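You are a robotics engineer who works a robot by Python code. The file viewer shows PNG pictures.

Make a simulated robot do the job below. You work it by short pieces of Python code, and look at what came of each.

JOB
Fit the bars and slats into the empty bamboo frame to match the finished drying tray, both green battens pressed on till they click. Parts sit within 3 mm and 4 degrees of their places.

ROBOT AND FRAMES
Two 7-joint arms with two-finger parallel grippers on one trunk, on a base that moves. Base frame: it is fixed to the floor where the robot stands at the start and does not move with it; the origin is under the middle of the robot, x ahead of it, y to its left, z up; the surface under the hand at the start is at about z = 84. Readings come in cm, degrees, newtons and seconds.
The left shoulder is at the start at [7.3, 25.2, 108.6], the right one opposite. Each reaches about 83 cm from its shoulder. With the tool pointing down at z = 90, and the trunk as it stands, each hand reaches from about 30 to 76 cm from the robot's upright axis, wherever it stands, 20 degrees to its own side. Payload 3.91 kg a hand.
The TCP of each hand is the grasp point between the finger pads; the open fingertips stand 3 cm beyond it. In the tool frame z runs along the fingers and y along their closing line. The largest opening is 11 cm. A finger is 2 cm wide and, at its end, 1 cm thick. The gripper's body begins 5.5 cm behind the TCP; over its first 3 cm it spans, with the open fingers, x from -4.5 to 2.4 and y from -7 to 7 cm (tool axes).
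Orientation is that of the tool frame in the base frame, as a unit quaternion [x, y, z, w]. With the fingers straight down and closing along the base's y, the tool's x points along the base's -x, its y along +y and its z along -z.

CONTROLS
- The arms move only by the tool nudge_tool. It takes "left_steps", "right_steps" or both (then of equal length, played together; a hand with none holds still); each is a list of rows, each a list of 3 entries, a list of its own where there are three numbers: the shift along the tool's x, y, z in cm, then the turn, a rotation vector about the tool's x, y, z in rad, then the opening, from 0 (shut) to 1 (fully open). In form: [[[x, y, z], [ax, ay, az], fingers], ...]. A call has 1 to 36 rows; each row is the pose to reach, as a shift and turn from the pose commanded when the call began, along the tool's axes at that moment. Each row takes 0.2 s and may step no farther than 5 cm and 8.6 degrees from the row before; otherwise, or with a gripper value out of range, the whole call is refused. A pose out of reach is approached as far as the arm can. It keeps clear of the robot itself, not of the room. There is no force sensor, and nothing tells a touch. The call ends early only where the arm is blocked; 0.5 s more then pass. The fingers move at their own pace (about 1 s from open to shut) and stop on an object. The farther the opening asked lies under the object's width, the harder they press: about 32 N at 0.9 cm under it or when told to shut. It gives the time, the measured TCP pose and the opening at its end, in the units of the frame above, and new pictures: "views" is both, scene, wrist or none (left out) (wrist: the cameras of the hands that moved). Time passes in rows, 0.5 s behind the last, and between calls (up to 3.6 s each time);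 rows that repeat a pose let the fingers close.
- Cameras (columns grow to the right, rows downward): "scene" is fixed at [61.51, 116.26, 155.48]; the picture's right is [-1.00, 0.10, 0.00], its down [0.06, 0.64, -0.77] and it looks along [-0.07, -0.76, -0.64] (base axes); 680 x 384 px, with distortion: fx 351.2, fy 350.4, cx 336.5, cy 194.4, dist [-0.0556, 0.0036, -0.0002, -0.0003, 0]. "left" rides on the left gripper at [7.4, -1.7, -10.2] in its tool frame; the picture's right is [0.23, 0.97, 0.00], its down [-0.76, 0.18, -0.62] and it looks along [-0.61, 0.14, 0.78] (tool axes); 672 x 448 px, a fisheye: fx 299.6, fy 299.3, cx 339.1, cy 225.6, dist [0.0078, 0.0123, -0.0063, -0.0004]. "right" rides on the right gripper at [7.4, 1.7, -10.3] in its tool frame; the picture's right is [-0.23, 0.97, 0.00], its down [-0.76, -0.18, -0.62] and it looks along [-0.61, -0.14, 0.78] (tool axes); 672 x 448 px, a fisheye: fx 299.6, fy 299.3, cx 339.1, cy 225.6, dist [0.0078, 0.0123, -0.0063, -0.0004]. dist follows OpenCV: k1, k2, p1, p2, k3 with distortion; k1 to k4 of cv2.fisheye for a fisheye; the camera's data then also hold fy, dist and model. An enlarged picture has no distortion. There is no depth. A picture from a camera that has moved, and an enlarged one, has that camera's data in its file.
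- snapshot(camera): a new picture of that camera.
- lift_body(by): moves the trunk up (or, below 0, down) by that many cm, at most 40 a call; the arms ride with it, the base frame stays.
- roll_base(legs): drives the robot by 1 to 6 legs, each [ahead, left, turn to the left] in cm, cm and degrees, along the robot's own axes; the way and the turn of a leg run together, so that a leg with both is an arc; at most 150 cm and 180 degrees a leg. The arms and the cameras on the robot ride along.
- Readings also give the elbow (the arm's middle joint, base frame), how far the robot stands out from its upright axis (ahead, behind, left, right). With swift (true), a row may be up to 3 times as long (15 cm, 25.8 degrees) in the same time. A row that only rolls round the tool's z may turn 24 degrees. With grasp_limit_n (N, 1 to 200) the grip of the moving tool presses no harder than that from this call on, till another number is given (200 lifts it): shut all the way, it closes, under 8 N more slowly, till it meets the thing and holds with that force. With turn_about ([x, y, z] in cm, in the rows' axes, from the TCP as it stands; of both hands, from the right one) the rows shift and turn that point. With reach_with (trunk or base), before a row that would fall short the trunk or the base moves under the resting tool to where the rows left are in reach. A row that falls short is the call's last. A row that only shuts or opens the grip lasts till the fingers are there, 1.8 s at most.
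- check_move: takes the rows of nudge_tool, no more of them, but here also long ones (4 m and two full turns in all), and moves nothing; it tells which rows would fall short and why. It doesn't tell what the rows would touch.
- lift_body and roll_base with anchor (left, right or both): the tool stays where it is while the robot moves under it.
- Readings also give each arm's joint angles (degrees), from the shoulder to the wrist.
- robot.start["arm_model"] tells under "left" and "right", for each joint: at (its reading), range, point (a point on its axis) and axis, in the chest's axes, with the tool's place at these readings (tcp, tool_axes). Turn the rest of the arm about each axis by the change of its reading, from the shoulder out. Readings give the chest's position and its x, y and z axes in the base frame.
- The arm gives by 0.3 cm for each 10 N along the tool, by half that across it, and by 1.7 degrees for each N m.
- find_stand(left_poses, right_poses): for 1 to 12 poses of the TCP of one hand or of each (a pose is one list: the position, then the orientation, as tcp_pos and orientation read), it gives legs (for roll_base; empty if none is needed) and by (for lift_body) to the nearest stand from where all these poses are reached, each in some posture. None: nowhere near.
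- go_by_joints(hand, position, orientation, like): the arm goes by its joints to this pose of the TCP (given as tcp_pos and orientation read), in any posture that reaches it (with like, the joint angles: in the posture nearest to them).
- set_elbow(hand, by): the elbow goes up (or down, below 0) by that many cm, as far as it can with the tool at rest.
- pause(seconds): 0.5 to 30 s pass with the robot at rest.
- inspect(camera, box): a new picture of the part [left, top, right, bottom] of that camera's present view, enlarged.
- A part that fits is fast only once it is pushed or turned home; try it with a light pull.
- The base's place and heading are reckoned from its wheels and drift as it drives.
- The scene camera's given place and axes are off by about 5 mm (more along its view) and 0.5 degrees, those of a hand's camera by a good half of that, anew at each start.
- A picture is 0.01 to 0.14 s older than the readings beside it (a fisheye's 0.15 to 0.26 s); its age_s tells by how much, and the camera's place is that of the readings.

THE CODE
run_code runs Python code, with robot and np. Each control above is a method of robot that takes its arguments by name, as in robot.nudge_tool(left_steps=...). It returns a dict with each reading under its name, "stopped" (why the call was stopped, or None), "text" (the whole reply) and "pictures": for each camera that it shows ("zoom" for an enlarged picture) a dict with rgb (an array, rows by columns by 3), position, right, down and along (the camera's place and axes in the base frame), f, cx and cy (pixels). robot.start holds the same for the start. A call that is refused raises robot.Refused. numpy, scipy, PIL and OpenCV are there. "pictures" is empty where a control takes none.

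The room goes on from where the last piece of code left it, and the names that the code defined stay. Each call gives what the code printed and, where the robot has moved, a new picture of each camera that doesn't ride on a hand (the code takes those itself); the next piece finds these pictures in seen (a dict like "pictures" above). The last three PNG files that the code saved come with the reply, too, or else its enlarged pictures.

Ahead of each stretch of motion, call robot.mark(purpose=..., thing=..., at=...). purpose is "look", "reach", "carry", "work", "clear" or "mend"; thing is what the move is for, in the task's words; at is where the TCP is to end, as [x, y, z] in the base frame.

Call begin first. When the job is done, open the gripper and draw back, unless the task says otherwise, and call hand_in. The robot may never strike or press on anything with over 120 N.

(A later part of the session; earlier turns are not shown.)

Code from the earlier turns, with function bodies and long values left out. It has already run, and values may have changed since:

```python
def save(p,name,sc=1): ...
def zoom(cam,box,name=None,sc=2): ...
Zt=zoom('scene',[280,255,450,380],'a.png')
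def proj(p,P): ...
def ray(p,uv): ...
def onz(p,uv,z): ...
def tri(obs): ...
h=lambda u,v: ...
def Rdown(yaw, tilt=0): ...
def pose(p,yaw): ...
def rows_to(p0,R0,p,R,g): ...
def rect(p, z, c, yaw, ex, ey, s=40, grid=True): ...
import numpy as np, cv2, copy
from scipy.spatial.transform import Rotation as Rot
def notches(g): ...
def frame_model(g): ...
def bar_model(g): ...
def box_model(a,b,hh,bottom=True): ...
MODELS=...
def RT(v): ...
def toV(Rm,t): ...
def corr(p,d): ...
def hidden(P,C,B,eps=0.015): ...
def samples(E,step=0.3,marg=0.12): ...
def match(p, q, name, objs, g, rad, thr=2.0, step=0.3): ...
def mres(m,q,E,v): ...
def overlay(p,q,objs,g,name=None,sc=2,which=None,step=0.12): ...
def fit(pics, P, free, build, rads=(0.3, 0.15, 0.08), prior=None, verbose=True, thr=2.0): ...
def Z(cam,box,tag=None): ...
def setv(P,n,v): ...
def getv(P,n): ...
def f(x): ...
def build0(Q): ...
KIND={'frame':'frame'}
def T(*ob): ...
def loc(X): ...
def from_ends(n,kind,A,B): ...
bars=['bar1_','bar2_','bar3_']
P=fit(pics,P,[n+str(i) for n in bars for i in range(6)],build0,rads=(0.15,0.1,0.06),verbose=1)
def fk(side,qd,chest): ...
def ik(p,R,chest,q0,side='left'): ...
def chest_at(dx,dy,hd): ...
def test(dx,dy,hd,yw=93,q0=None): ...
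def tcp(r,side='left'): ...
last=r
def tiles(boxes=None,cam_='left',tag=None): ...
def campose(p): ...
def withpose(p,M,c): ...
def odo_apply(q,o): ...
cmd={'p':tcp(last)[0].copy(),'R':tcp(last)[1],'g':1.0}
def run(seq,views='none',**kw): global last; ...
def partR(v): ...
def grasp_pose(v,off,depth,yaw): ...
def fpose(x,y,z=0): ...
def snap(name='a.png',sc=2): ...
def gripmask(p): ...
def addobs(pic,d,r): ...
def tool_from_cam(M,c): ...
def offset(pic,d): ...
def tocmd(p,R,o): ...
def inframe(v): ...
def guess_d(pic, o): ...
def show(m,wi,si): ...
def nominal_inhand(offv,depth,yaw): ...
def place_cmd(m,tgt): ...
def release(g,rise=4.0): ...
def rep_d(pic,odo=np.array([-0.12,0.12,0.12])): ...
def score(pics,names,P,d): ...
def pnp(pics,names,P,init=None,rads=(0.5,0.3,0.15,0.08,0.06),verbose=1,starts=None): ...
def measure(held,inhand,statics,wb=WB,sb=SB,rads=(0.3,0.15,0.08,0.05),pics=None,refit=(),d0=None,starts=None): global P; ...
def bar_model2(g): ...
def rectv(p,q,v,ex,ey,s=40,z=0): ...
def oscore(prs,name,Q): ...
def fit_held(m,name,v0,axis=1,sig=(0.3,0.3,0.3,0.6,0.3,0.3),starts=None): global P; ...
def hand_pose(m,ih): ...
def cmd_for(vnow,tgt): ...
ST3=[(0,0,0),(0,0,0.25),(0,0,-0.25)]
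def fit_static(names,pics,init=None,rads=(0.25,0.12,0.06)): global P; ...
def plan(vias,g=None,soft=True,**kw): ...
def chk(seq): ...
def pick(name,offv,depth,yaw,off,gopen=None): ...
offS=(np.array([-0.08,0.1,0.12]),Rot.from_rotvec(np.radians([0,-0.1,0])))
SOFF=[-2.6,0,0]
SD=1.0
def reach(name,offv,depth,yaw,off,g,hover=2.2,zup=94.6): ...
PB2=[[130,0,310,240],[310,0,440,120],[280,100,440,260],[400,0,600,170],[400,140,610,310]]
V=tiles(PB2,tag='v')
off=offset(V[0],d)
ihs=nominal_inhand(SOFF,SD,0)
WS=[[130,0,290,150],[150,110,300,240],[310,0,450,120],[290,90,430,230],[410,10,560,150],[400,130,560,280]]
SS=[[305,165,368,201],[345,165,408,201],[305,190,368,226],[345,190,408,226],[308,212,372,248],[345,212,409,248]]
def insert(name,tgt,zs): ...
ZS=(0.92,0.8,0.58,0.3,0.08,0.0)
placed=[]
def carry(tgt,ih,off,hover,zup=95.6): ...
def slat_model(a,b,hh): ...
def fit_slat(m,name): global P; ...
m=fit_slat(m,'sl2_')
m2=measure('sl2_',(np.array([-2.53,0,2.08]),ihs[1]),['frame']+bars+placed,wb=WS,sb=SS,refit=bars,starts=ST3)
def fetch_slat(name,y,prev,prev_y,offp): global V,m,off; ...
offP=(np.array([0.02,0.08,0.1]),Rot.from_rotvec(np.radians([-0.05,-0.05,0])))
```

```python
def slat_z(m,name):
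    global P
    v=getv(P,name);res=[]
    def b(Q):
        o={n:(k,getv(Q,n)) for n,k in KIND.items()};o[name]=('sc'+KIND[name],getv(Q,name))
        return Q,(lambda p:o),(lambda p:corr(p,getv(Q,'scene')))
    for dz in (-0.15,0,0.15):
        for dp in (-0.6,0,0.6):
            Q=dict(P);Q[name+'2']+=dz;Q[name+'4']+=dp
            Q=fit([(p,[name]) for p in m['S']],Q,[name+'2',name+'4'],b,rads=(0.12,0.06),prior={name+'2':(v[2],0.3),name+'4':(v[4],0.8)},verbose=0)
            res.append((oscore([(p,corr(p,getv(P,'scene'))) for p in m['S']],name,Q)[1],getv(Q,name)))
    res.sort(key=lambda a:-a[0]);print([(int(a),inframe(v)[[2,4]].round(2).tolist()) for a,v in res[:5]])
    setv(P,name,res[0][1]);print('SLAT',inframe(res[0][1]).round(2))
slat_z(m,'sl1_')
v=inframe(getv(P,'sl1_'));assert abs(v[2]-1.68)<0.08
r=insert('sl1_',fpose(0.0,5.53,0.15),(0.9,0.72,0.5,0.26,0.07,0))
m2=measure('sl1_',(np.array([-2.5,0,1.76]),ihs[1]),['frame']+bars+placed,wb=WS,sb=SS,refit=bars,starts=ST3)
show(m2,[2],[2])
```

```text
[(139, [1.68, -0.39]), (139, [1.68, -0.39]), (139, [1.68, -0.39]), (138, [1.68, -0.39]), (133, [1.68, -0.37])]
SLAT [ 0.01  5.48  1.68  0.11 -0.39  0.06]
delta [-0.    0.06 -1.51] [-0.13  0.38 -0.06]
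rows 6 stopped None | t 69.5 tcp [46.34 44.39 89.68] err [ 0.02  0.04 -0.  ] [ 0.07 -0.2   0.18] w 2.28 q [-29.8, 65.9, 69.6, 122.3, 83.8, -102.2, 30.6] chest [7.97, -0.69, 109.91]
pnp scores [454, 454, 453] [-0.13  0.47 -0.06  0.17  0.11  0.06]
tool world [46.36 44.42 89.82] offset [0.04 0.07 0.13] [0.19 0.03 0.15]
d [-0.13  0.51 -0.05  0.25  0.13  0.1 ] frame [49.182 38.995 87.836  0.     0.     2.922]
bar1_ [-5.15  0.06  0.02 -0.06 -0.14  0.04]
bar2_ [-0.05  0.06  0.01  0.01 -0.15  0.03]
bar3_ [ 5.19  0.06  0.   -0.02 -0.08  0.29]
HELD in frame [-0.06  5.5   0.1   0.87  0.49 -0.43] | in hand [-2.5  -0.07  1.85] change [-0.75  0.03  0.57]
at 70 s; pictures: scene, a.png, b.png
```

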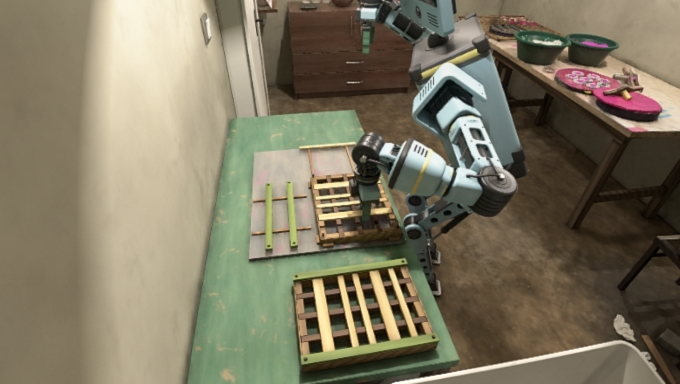

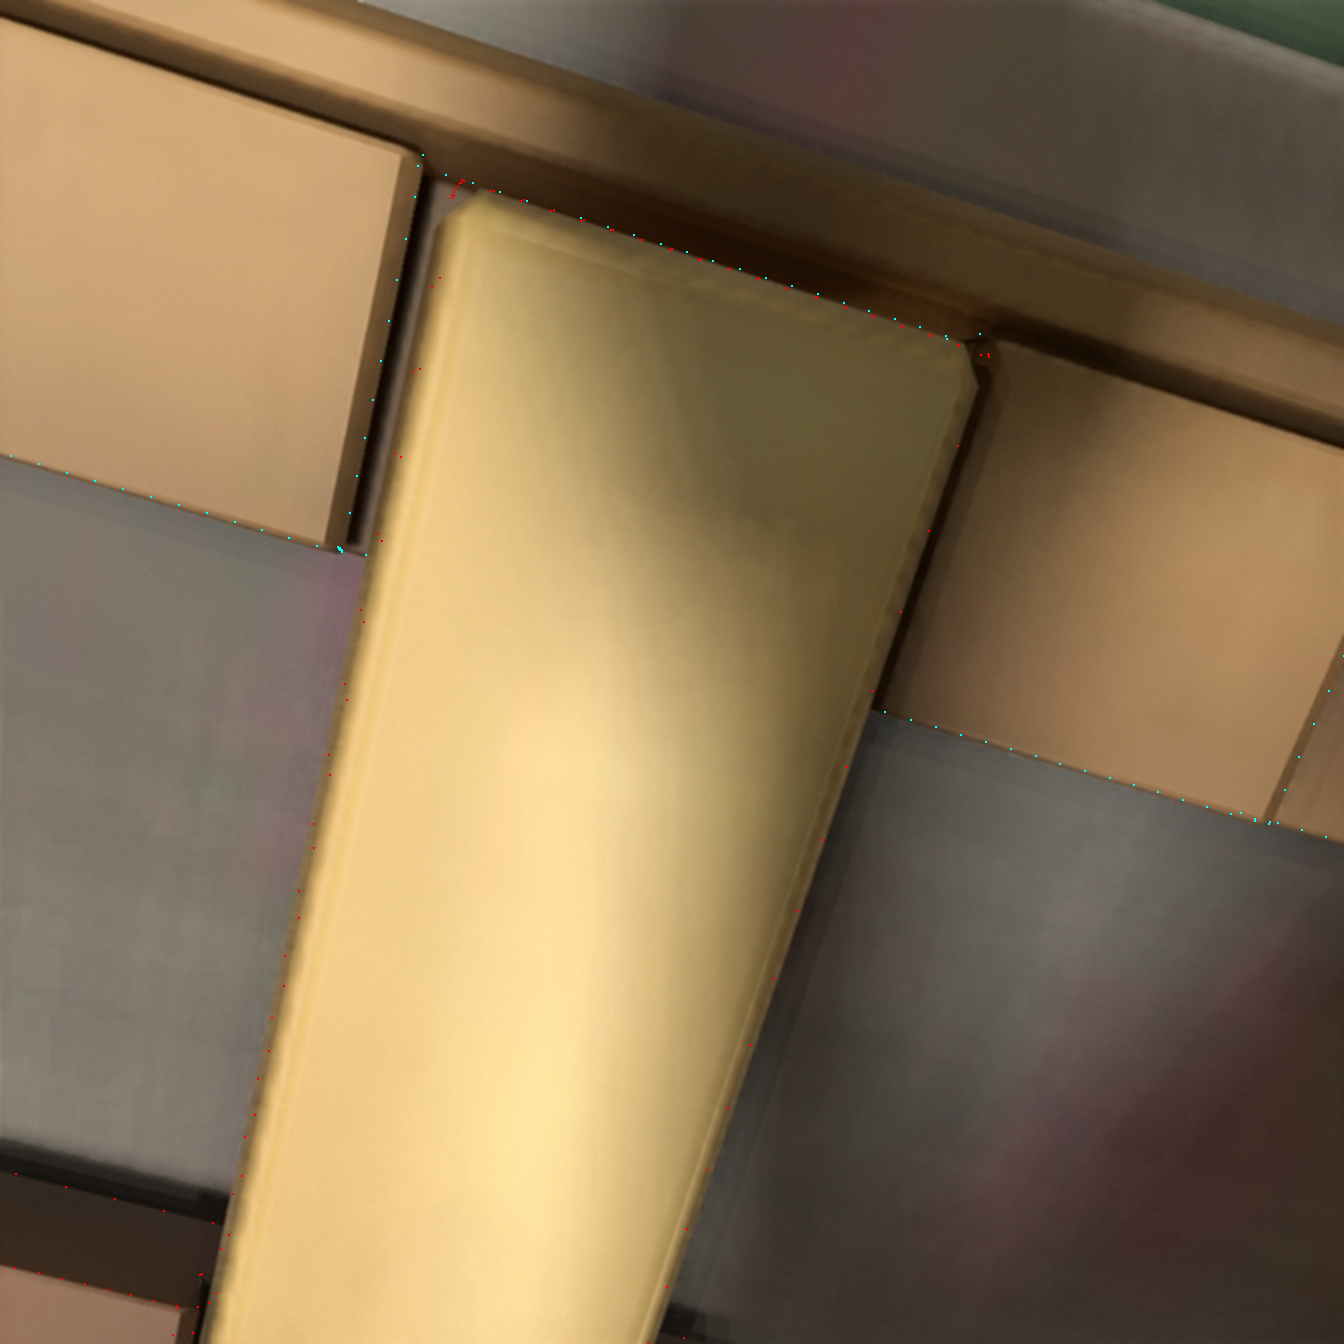

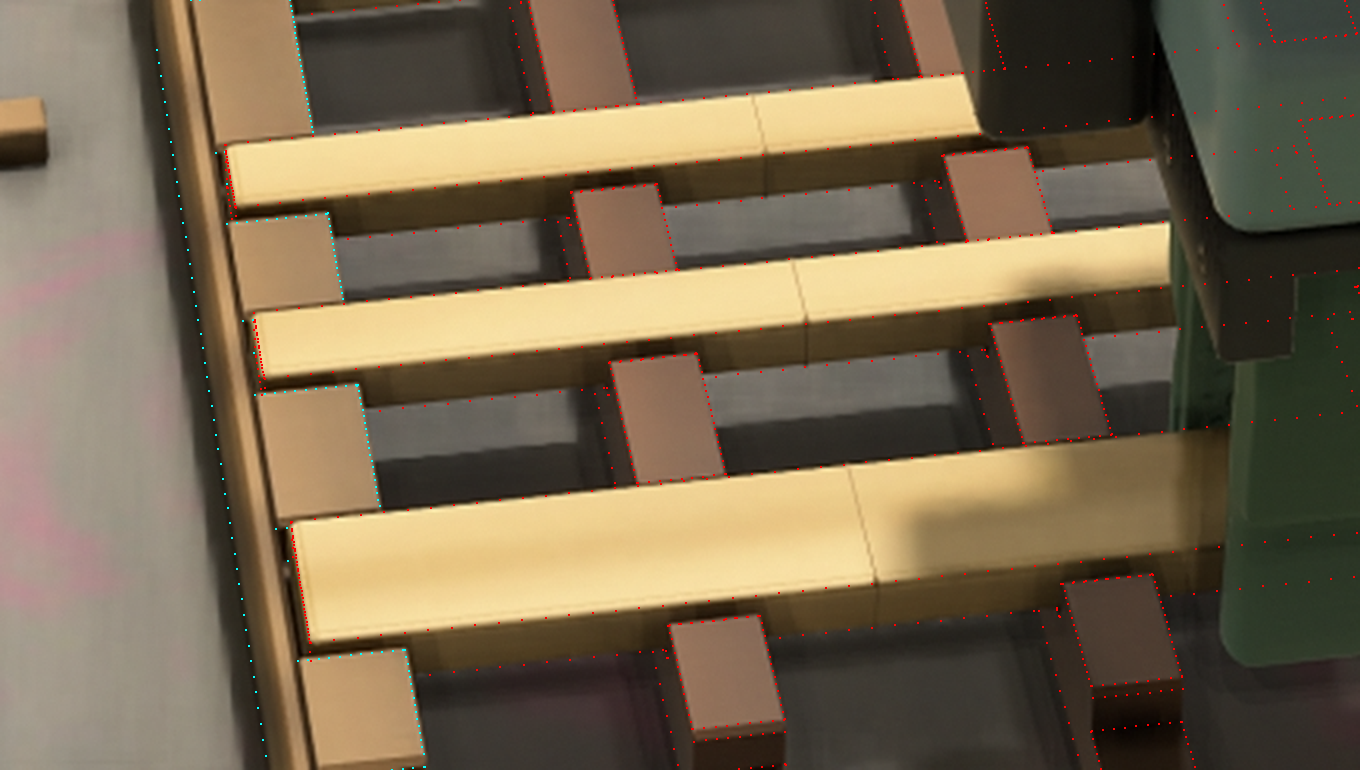

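```python
P['frame0'],P['frame1'],P['frame5']=49.178,38.982,2.965
release(0.29);placed.append('sl1_')
THING='last narrow slat'
SS=[[305,165,368,201],[305,190,368,226],[308,205,372,241],[345,205,409,241],[308,212,372,248],[345,212,409,248]]
offP=(np.array([0.04,0.05,0.08]),Rot.from_rotvec(np.radians([0.05,-0.1,0.1])))
fetch_slat('sl0_',9.73,'sl1_',5.54,offP)
slat_z(m,'sl0_');g,ob,cam=build0(P);overlay(m['S'][4],cam(m['S'][4]),ob(0),P,'b.png')
```

```text
rows 1 stopped None | t 70.1 tcp [46.32 44.42 89.67] err [-0.    0.07 -0.01] [ 0.07 -0.2   0.18] w 3.18 q [-29.7, 65.9, 69.6, 122.3, 83.8, -102.3, 30.6] chest [7.98, -0.64, 109.91]
rows 15 stopped None | t 73.4 tcp [51.23  5.1  90.77] err [ 0.06 -0.08  0.08] [ 0.11  0.02 -0.18] w 2.28 q [-42.3, 136.0, 70.8, 117.6, 98.0, -78.2, 91.3] chest [7.98, -0.66, 109.92]
elbow [47.57, 35.02, 115.82]
pnp scores [228, 162, 160] [ 0.15  0.53 -0.04  0.01 -0.23  0.13]
tool world [51.15  5.35 90.93] offset [-0.02  0.17  0.23] [ 0.03  0.13 -0.4 ]
rows 6 stopped None | t 75.1 tcp [51.25  5.17 88.48] err [ 0.14  0.06 -0.1 ] [ 0.04 -0.21 -0.12] w 1.29 q [-44.0, 136.5, 68.9, 118.1, 94.9, -75.8, 93.0] chest [7.98, -0.65, 109.92]
rows 18 stopped None | t 78.9 tcp [46.1  48.56 91.21] err [ 0.01  0.04 -0.01] [-0.18 -0.22 -0.12] w 1.29 q [-38.8, 64.5, 80.6, 116.9, 86.5, -101.8, 22.3] chest [7.94, -0.71, 109.39]
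elbow [16.75, 55.62, 103.92]
pnp scores [404, 404, 403] [-0.17  0.53 -0.15  0.06  0.23  0.16]
tool world [46.15 48.68 91.58] offset [0.06 0.16 0.36] [-0.01 -0.12 -0.28]
d [-0.12  0.55 -0.13  0.17  0.09  0.15] frame [49.17  38.999 87.836  0.     0.     2.932]
bar1_ [-5.15  0.06 -0.02  0.02 -0.13  0.02]
bar2_ [-0.04  0.05 -0.01 -0.03 -0.16  0.02]
bar3_ [ 5.2   0.06  0.   -0.04 -0.09  0.29]
HELD in frame [ 0.08  9.85  1.72  0.89 -0.15  0.06] | in hand [-2.6   0.04  2.02] change [-0.95 -0.13 -0.41]
  wrist 30 [ 0.13  9.8   1.68 -0.06 -0.02 -0.4 ]
  wrist 30 [-0.1   9.8   1.68 -0.06 -0.02 -0.37]
  wrist 28 [ 0.08  9.8   1.68 -0.06 -0.02 -0.4 ]
  wrist 28 [ 0.08  9.8   1.68 -0.06 -0.02 -0.4 ]
  wrist 28 [ 0.08  9.8   1.68 -0.06 -0.02 -0.4 ]
SLAT in frame [ 0.13  9.8   1.68 -0.06  0.43 -0.37]
in hand [-2.66 -0.01  2.06]
[(135, [1.68, 0.46]), (133, [1.68, 0.43]), (133, [1.68, 0.43]), (132, [1.68, 0.43]), (132, [1.68, 0.43])]
SLAT [ 0.13  9.8   1.68 -0.06  0.46 -0.37]
at 79 s; pictures: scene, c.png, a.png, b.png
```

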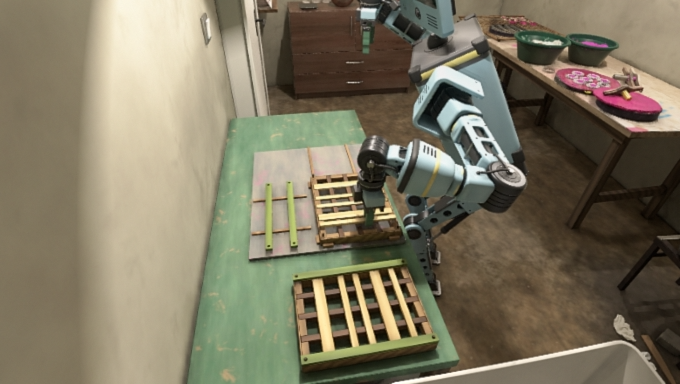

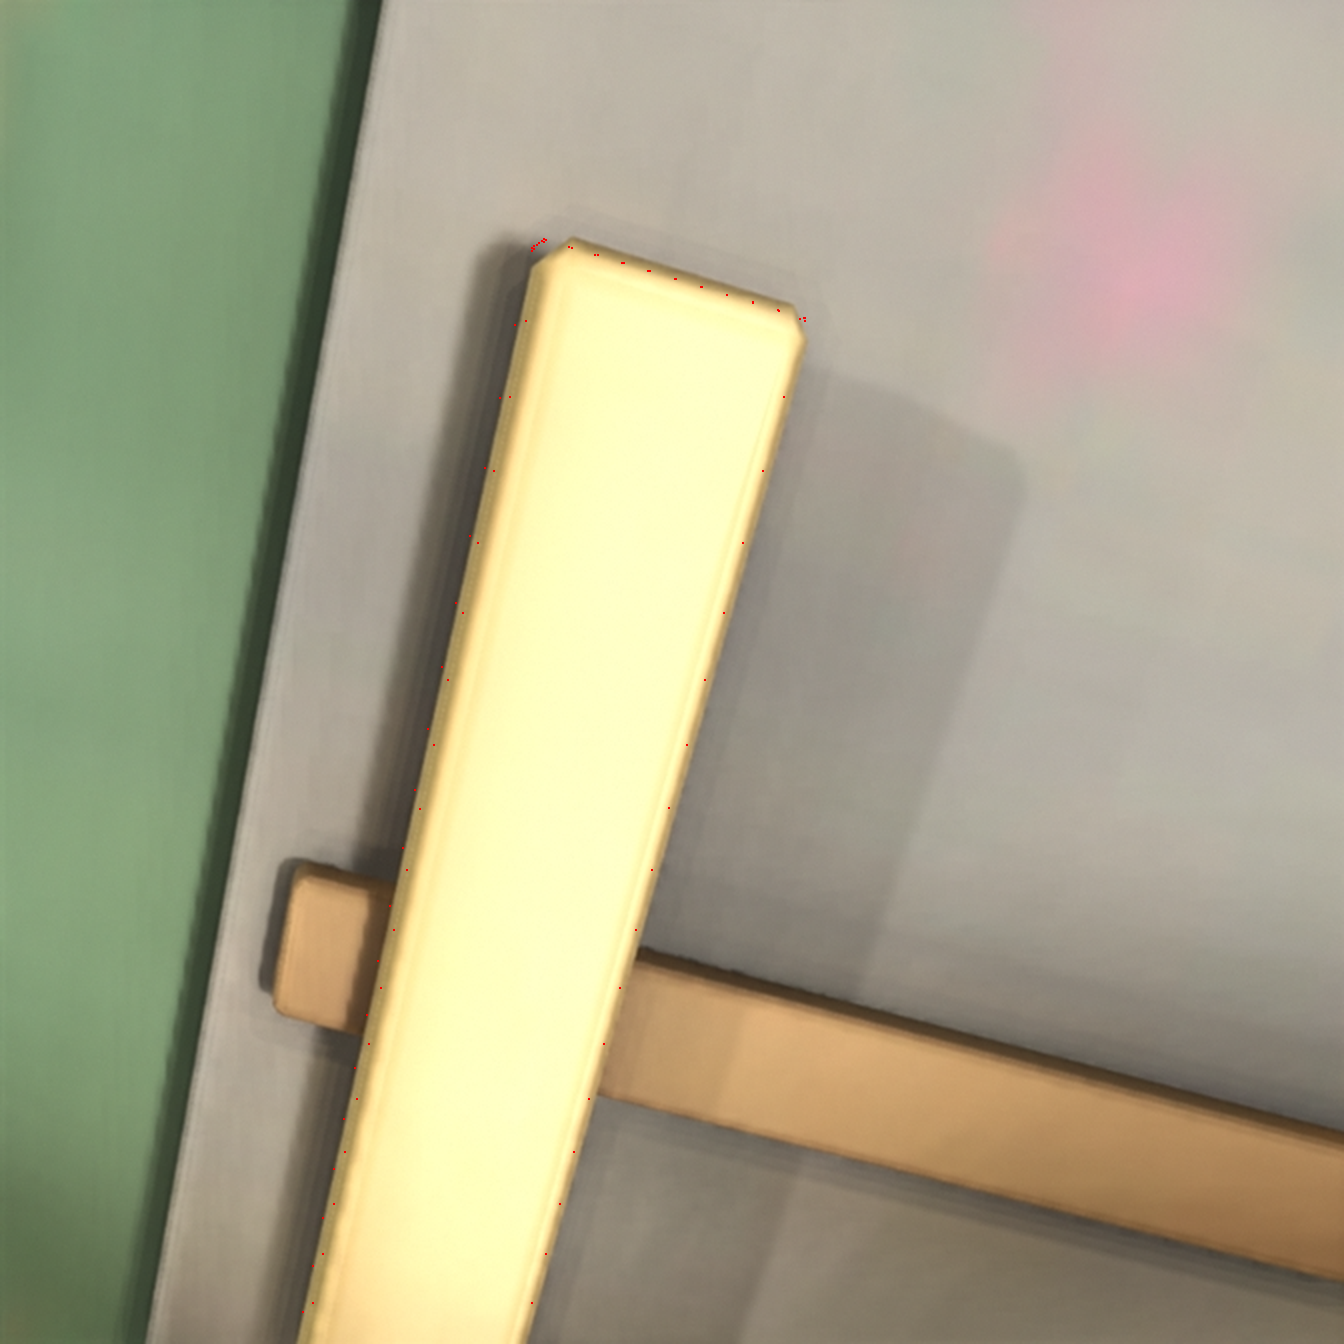

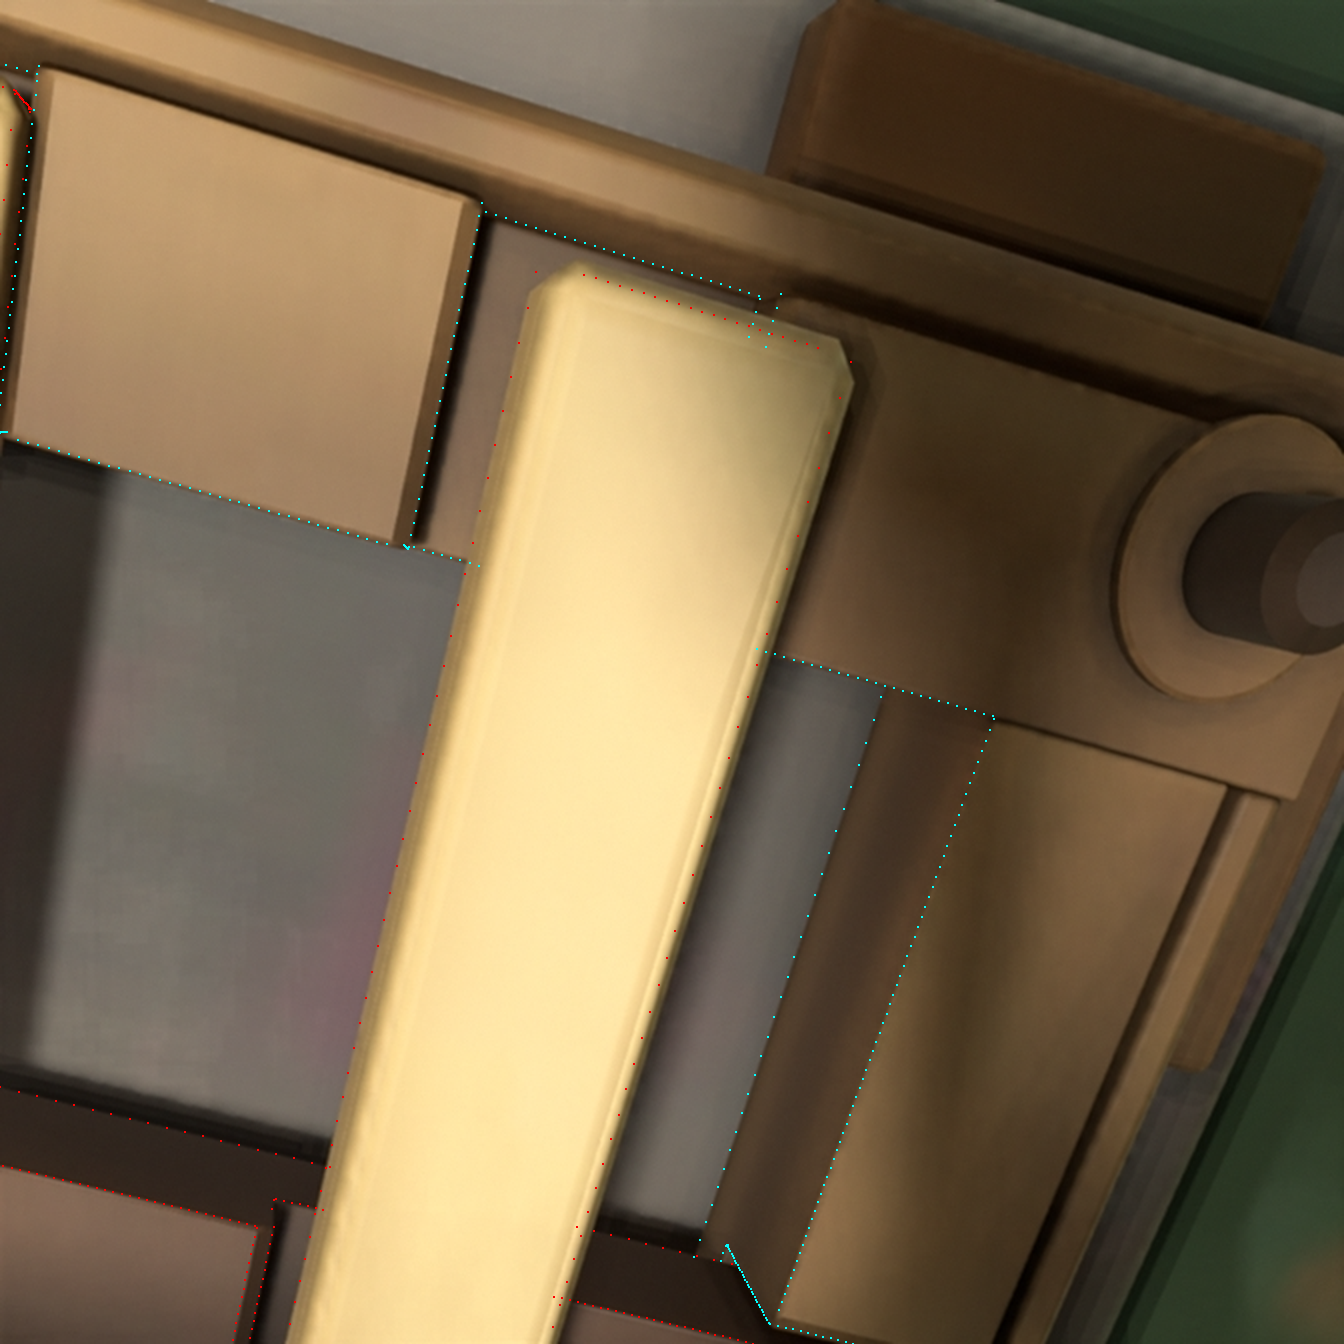

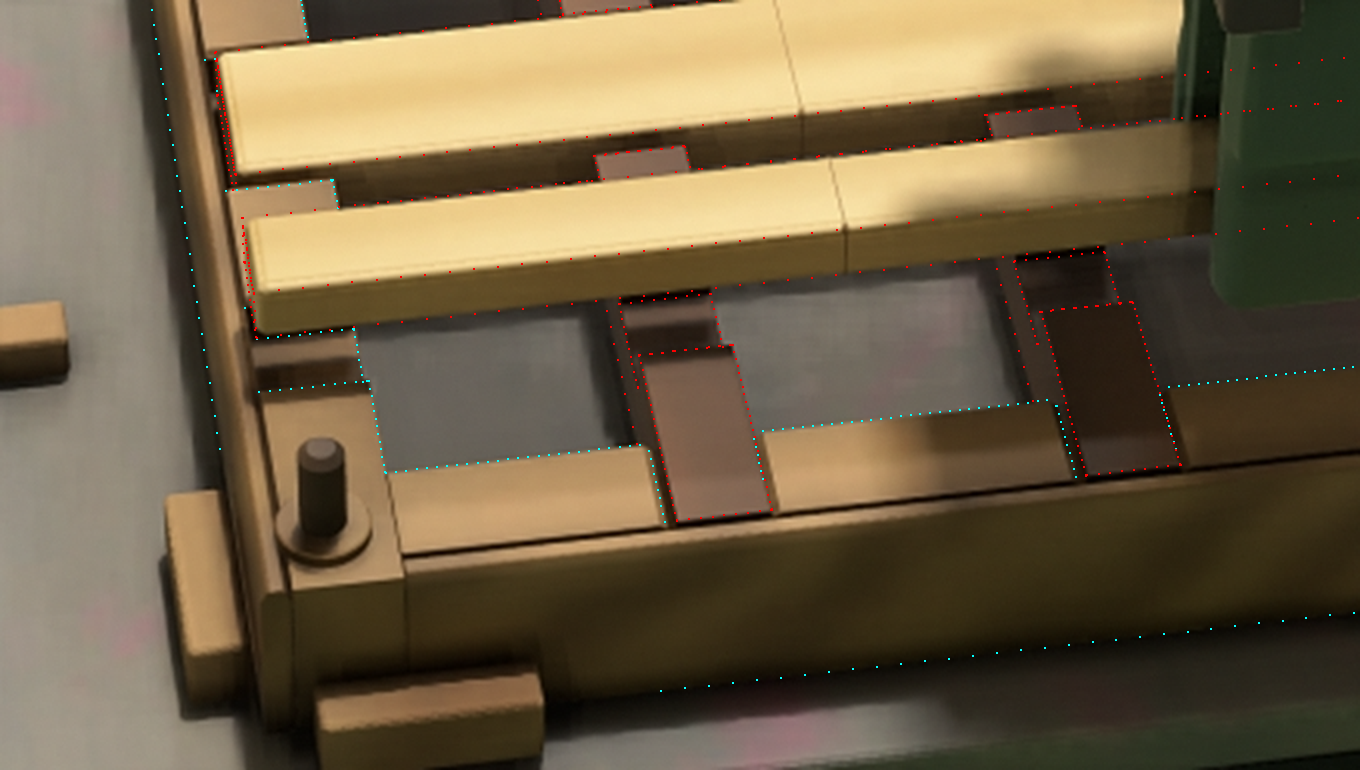

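```python
setv(P,'sl0_',fpose(0.08,9.815,1.70)+np.array([0,0,0,0,0.25,-0.3]))
r=insert('sl0_',fpose(0.0,9.72,0.17),(0.88,0.68,0.48,0.26,0.07,0))
m2=measure('sl0_',(np.array([-2.6,0,2.05]),ihs[1]),['frame']+bars+placed,wb=WS,sb=SS,refit=bars,starts=ST3)
show(m2,[2],[4,5])
```

```text
delta [-0.08 -0.11 -1.54] [ 0.01 -0.25  0.3 ]
rows 6 stopped None | t 80.2 tcp [46.02 48.46 90.21] err [0.01 0.06 0.54] [ 0.04 -0.08  0.04] w 1.29 q [-38.9, 64.2, 78.7, 117.3, 85.4, -100.0, 22.9] chest [7.9, -0.74, 109.56]
pnp scores [354, 354, 353] [-0.05  0.39  0.    0.05  0.08  0.02]
tool world [46.06 48.53 90.3 ] offset [0.05 0.12 0.63] [ 0.18 -0.01  0.02]
d [-0.07  0.41  0.    0.09  0.12  0.04] frame [49.169 39.001 87.836  0.     0.     2.919]
bar1_ [-5.14  0.06  0.   -0.01 -0.11  0.02]
bar2_ [-0.04  0.05 -0.   -0.03 -0.18  0.05]
bar3_ [ 5.2   0.04 -0.01 -0.04 -0.1   0.3 ]
HELD in frame [-0.    9.66  0.59  1.11 -0.06  0.32] | in hand [-2.61 -0.03  1.89] change [-0.98  0.11 -0.06]
at 80 s; pictures: scene, a.png, b.png, c.png
```

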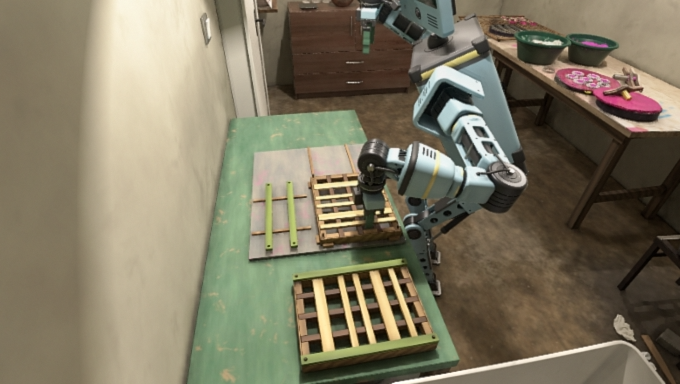

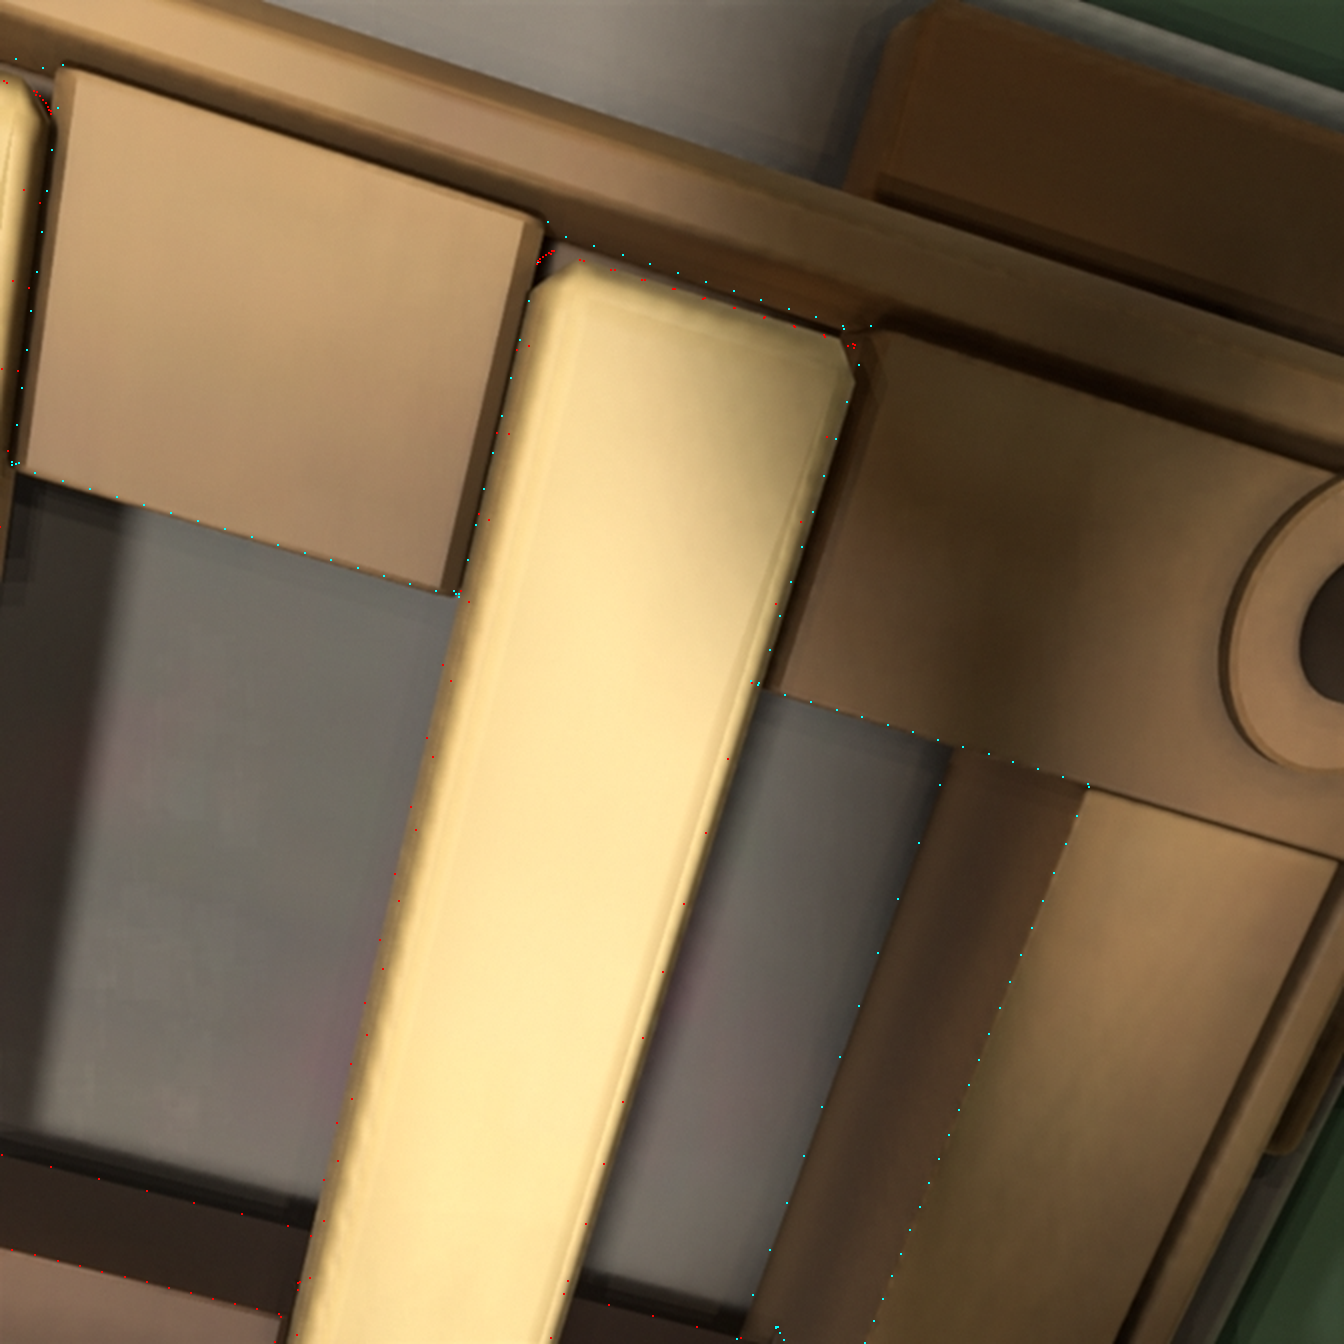

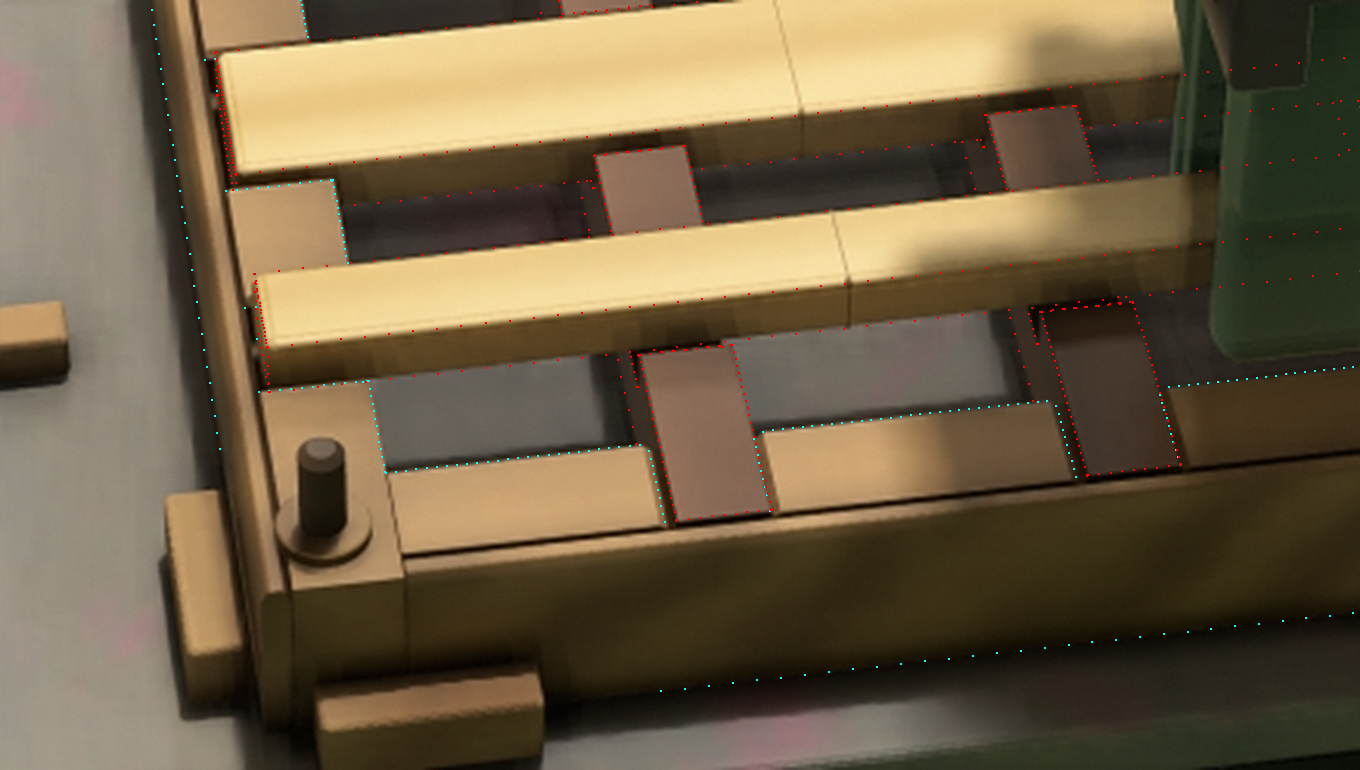

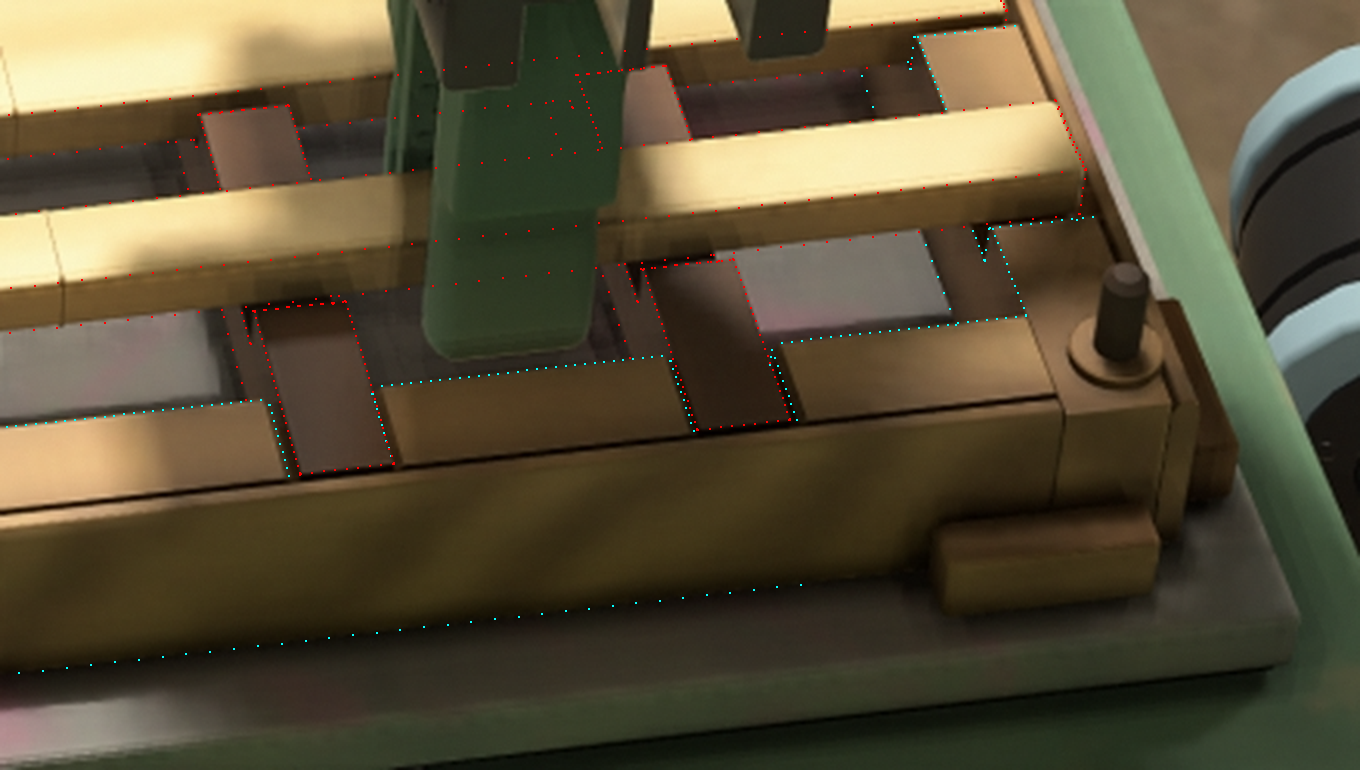

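```python
robot.mark(purpose='mend',thing=THING,at=list(map(float,cmd['p'])))
Rn=Rot.from_euler('z',-0.25,degrees=True)*cmd['R'];pn=cmd['p']+[0.0,0.085,0]
r=run([(pn+[0,-0.04,0.45],Rn,0.),(pn+[0,0,0.55],Rn,0.),(pn+[0,0,0.35],Rn,0.),(pn+[0,0,0.15],Rn,0.),(pn+[0,0,0.08],Rn,0.)])
m2=measure('sl0_',(np.array([-2.6,0,1.95]),ihs[1]),['frame']+bars+placed,wb=WS,sb=SS,refit=bars,starts=ST3)
show(m2,[2],[4,5])
```

```text
rows 5 stopped None | t 81.5 tcp [46.09 48.47 89.68] err [ 0.08 -0.02 -0.07] [-0.06 -0.31  0.29] w 1.29 q [-38.8, 63.8, 78.0, 117.4, 84.9, -99.3, 22.7] chest [8.03, -0.67, 109.59]
pnp scores [312, 311, 311] [-0.14  0.47 -0.02 -0.01  0.25  0.36]
tool world [46.04 48.59 89.83] offset [0.04 0.11 0.07] [ 0.14 -0.05  0.19]
d [-0.11  0.5   0.02  0.27  0.09  0.29] frame [49.167 38.988 87.836  0.     0.     2.949]
bar1_ [-5.16 -0.   -0.01  0.02 -0.09  0.01]
bar2_ [-0.05  0.03 -0.03 -0.22 -0.19  0.11]
bar3_ [ 5.21  0.    0.04 -0.1  -0.11  0.3 ]
HELD in frame [ 0.03  9.76  0.19  1.14 -0.16  0.35] | in hand [-2.65  0.    1.81] change [-1.05  0.04 -0.19]
at 82 s; pictures: scene, a.png, b.png, c.png
```

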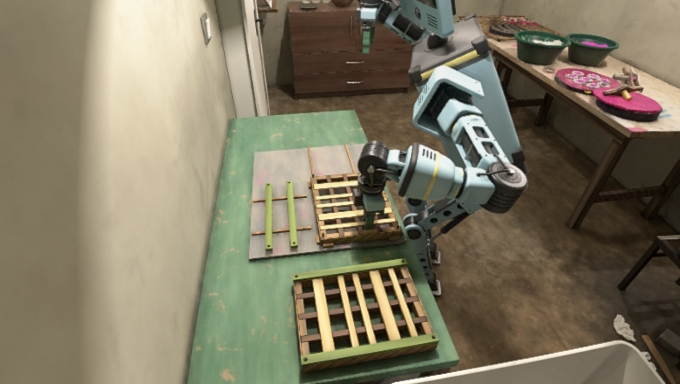

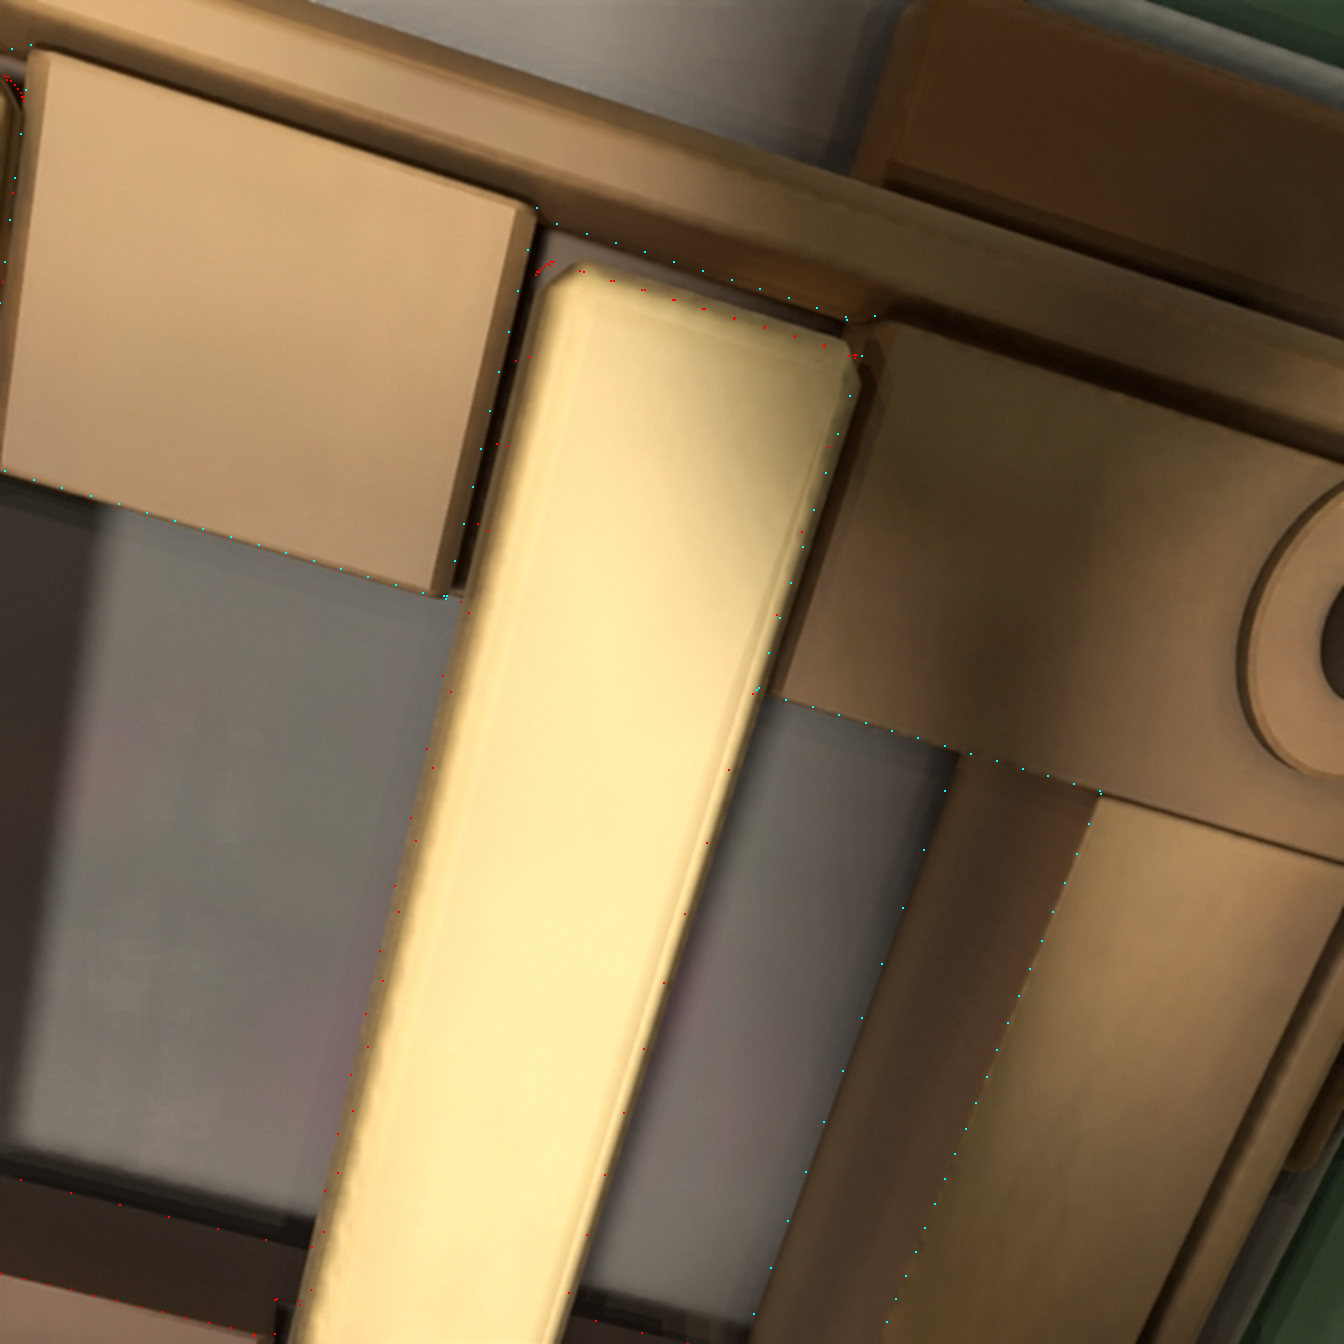

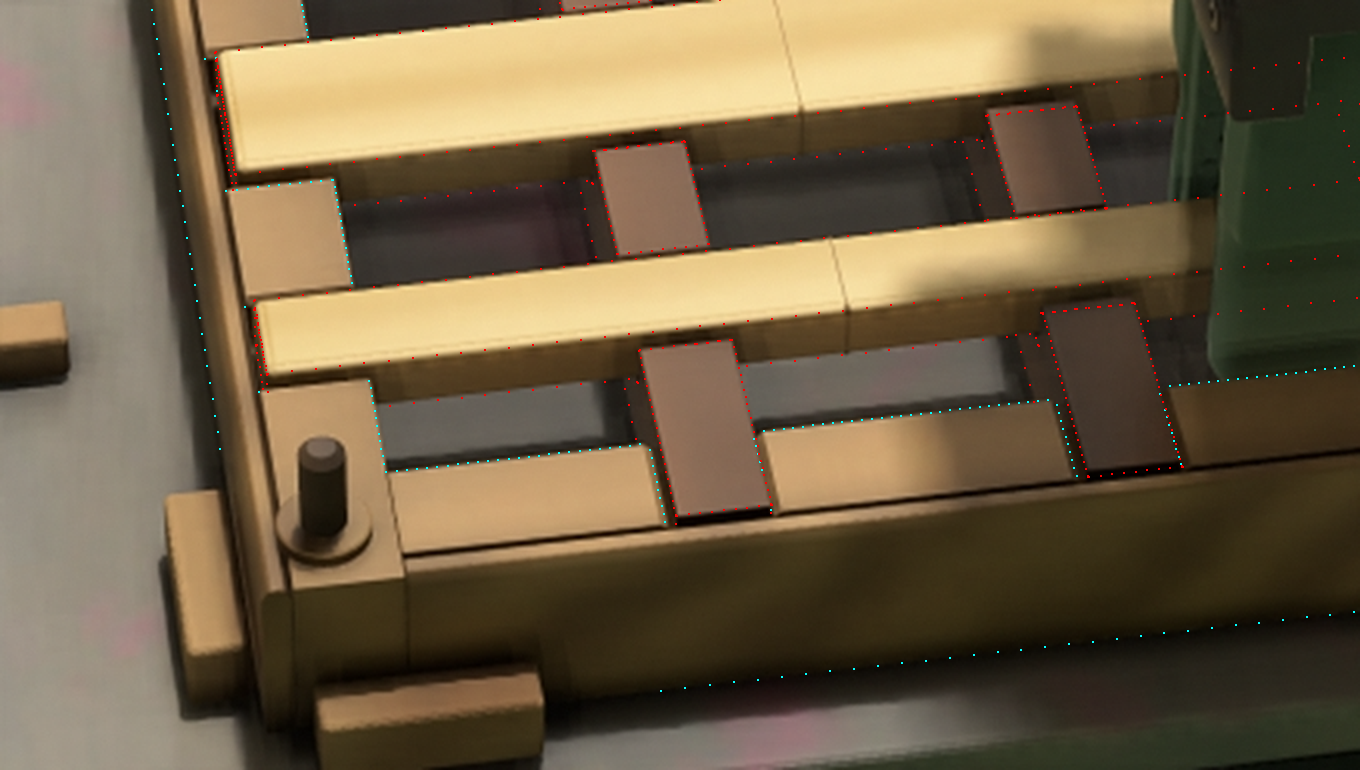

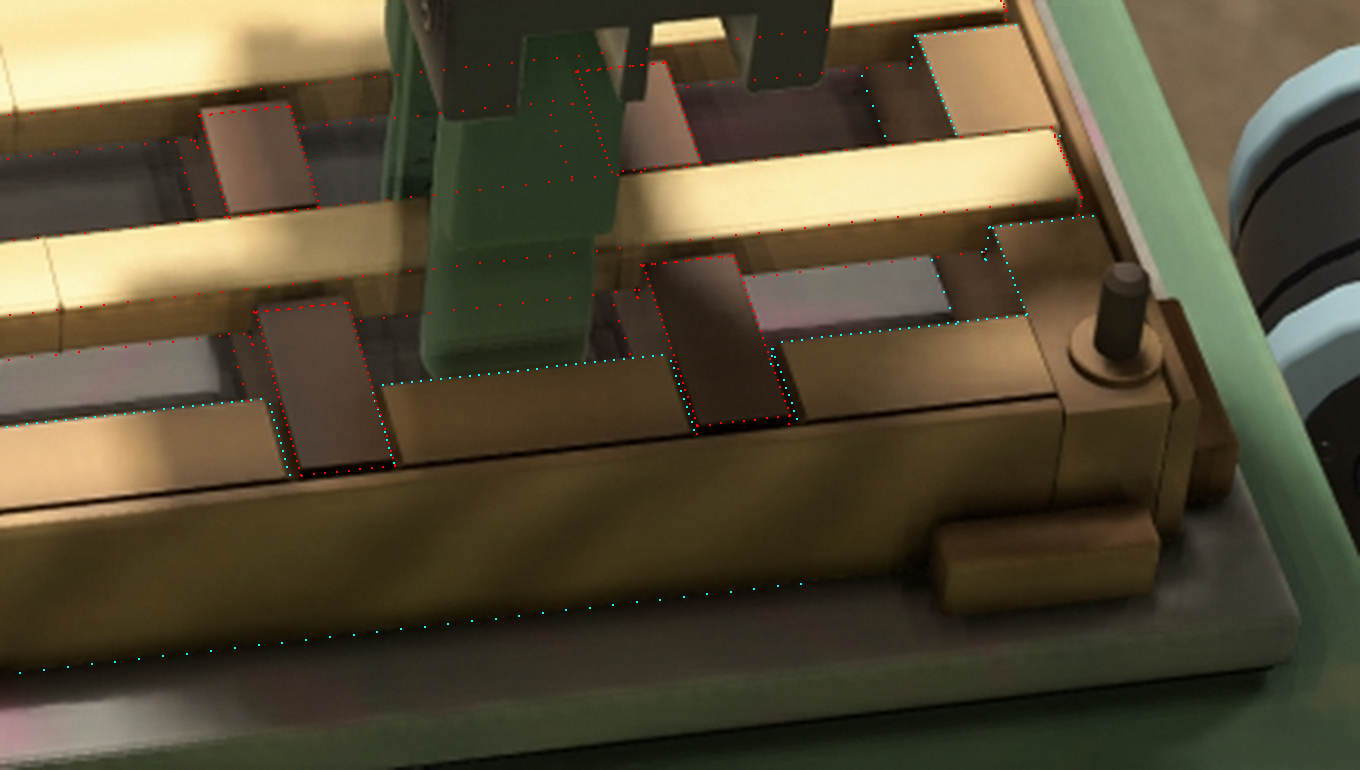

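```python
RS=[Z('scene',b) for b in ([288,266,352,302],[350,254,414,290],[295,335,359,372],[378,322,442,358],[290,295,354,332],[365,285,429,322])]
g,ob,cam=build0(P);q=cam(Zt)
pk=[onz(q,h(*uv),88.35) for uv in ((266,122),(903,33),(318,630),(1091,496))]
c=np.mean(pk,0);dx=(pk[1]+pk[3]-pk[0]-pk[2])/2;print(c,np.linalg.norm(dx),np.linalg.norm(pk[2]-pk[0]))
yaw=np.degrees(np.arctan2(-dx[0],dx[1]));print(yaw)
def bref(Q):
    v=getv(Q,'ref');Rm,t=RT(v);o={'ref':('frame',v)}
    for n,x in (('a',-10.1),('b',10.1)): o[n]=('bat',np.r_[t+Rm@[x,0,Q['hb']],v[3:]])
    for i,(y,_) in enumerate(notches(Q)): o['s%d'%i]=('scW' if i in (0,3) else 'scN',np.r_[t+Rm@[0,y,Q['hs']],v[3:]])
    for i,x in enumerate((-5.2,0,5.2)): o['b%d'%i]=('bar',np.r_[t+Rm@[x,0,0],v[3:]])
    return Q,(lambda p:o),(lambda p:corr(p,getv(Q,'scene')))
Q=dict(P);setv(Q,'ref',[c[0],c[1],88.35-1.45,0,0,yaw]);Q['hb']=1.0;Q['hs']=0.1
nm=['ref','a','b','s0','s1','s2','s3','s4','b0','b1','b2']
Q=fit([(p,nm) for p in RS],Q,['ref0','ref1','ref2','ref5','hb','hs','th','tw'],bref,rads=(0.25,0.12,0.06))
g,o,cm=bref(Q);overlay(RS[2],cm(RS[2]),o(0),Q,'a.png');overlay(RS[1],cm(RS[1]),o(0),Q,'b.png')
```

```text
[52.04731877 73.85547271 88.35      ] 26.014004045841695 20.145404367592768
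94.20440830362165
ref0=51.977(0.002) ref1=73.655(0.006) ref2=86.553(0.010) ref5=94.187(0.010) hb=1.116(0.007) hs=0.166(0.015) th=0.928(0.012) tw=0.878(0.003)
at 82 s; pictures: a.png, b.png
```

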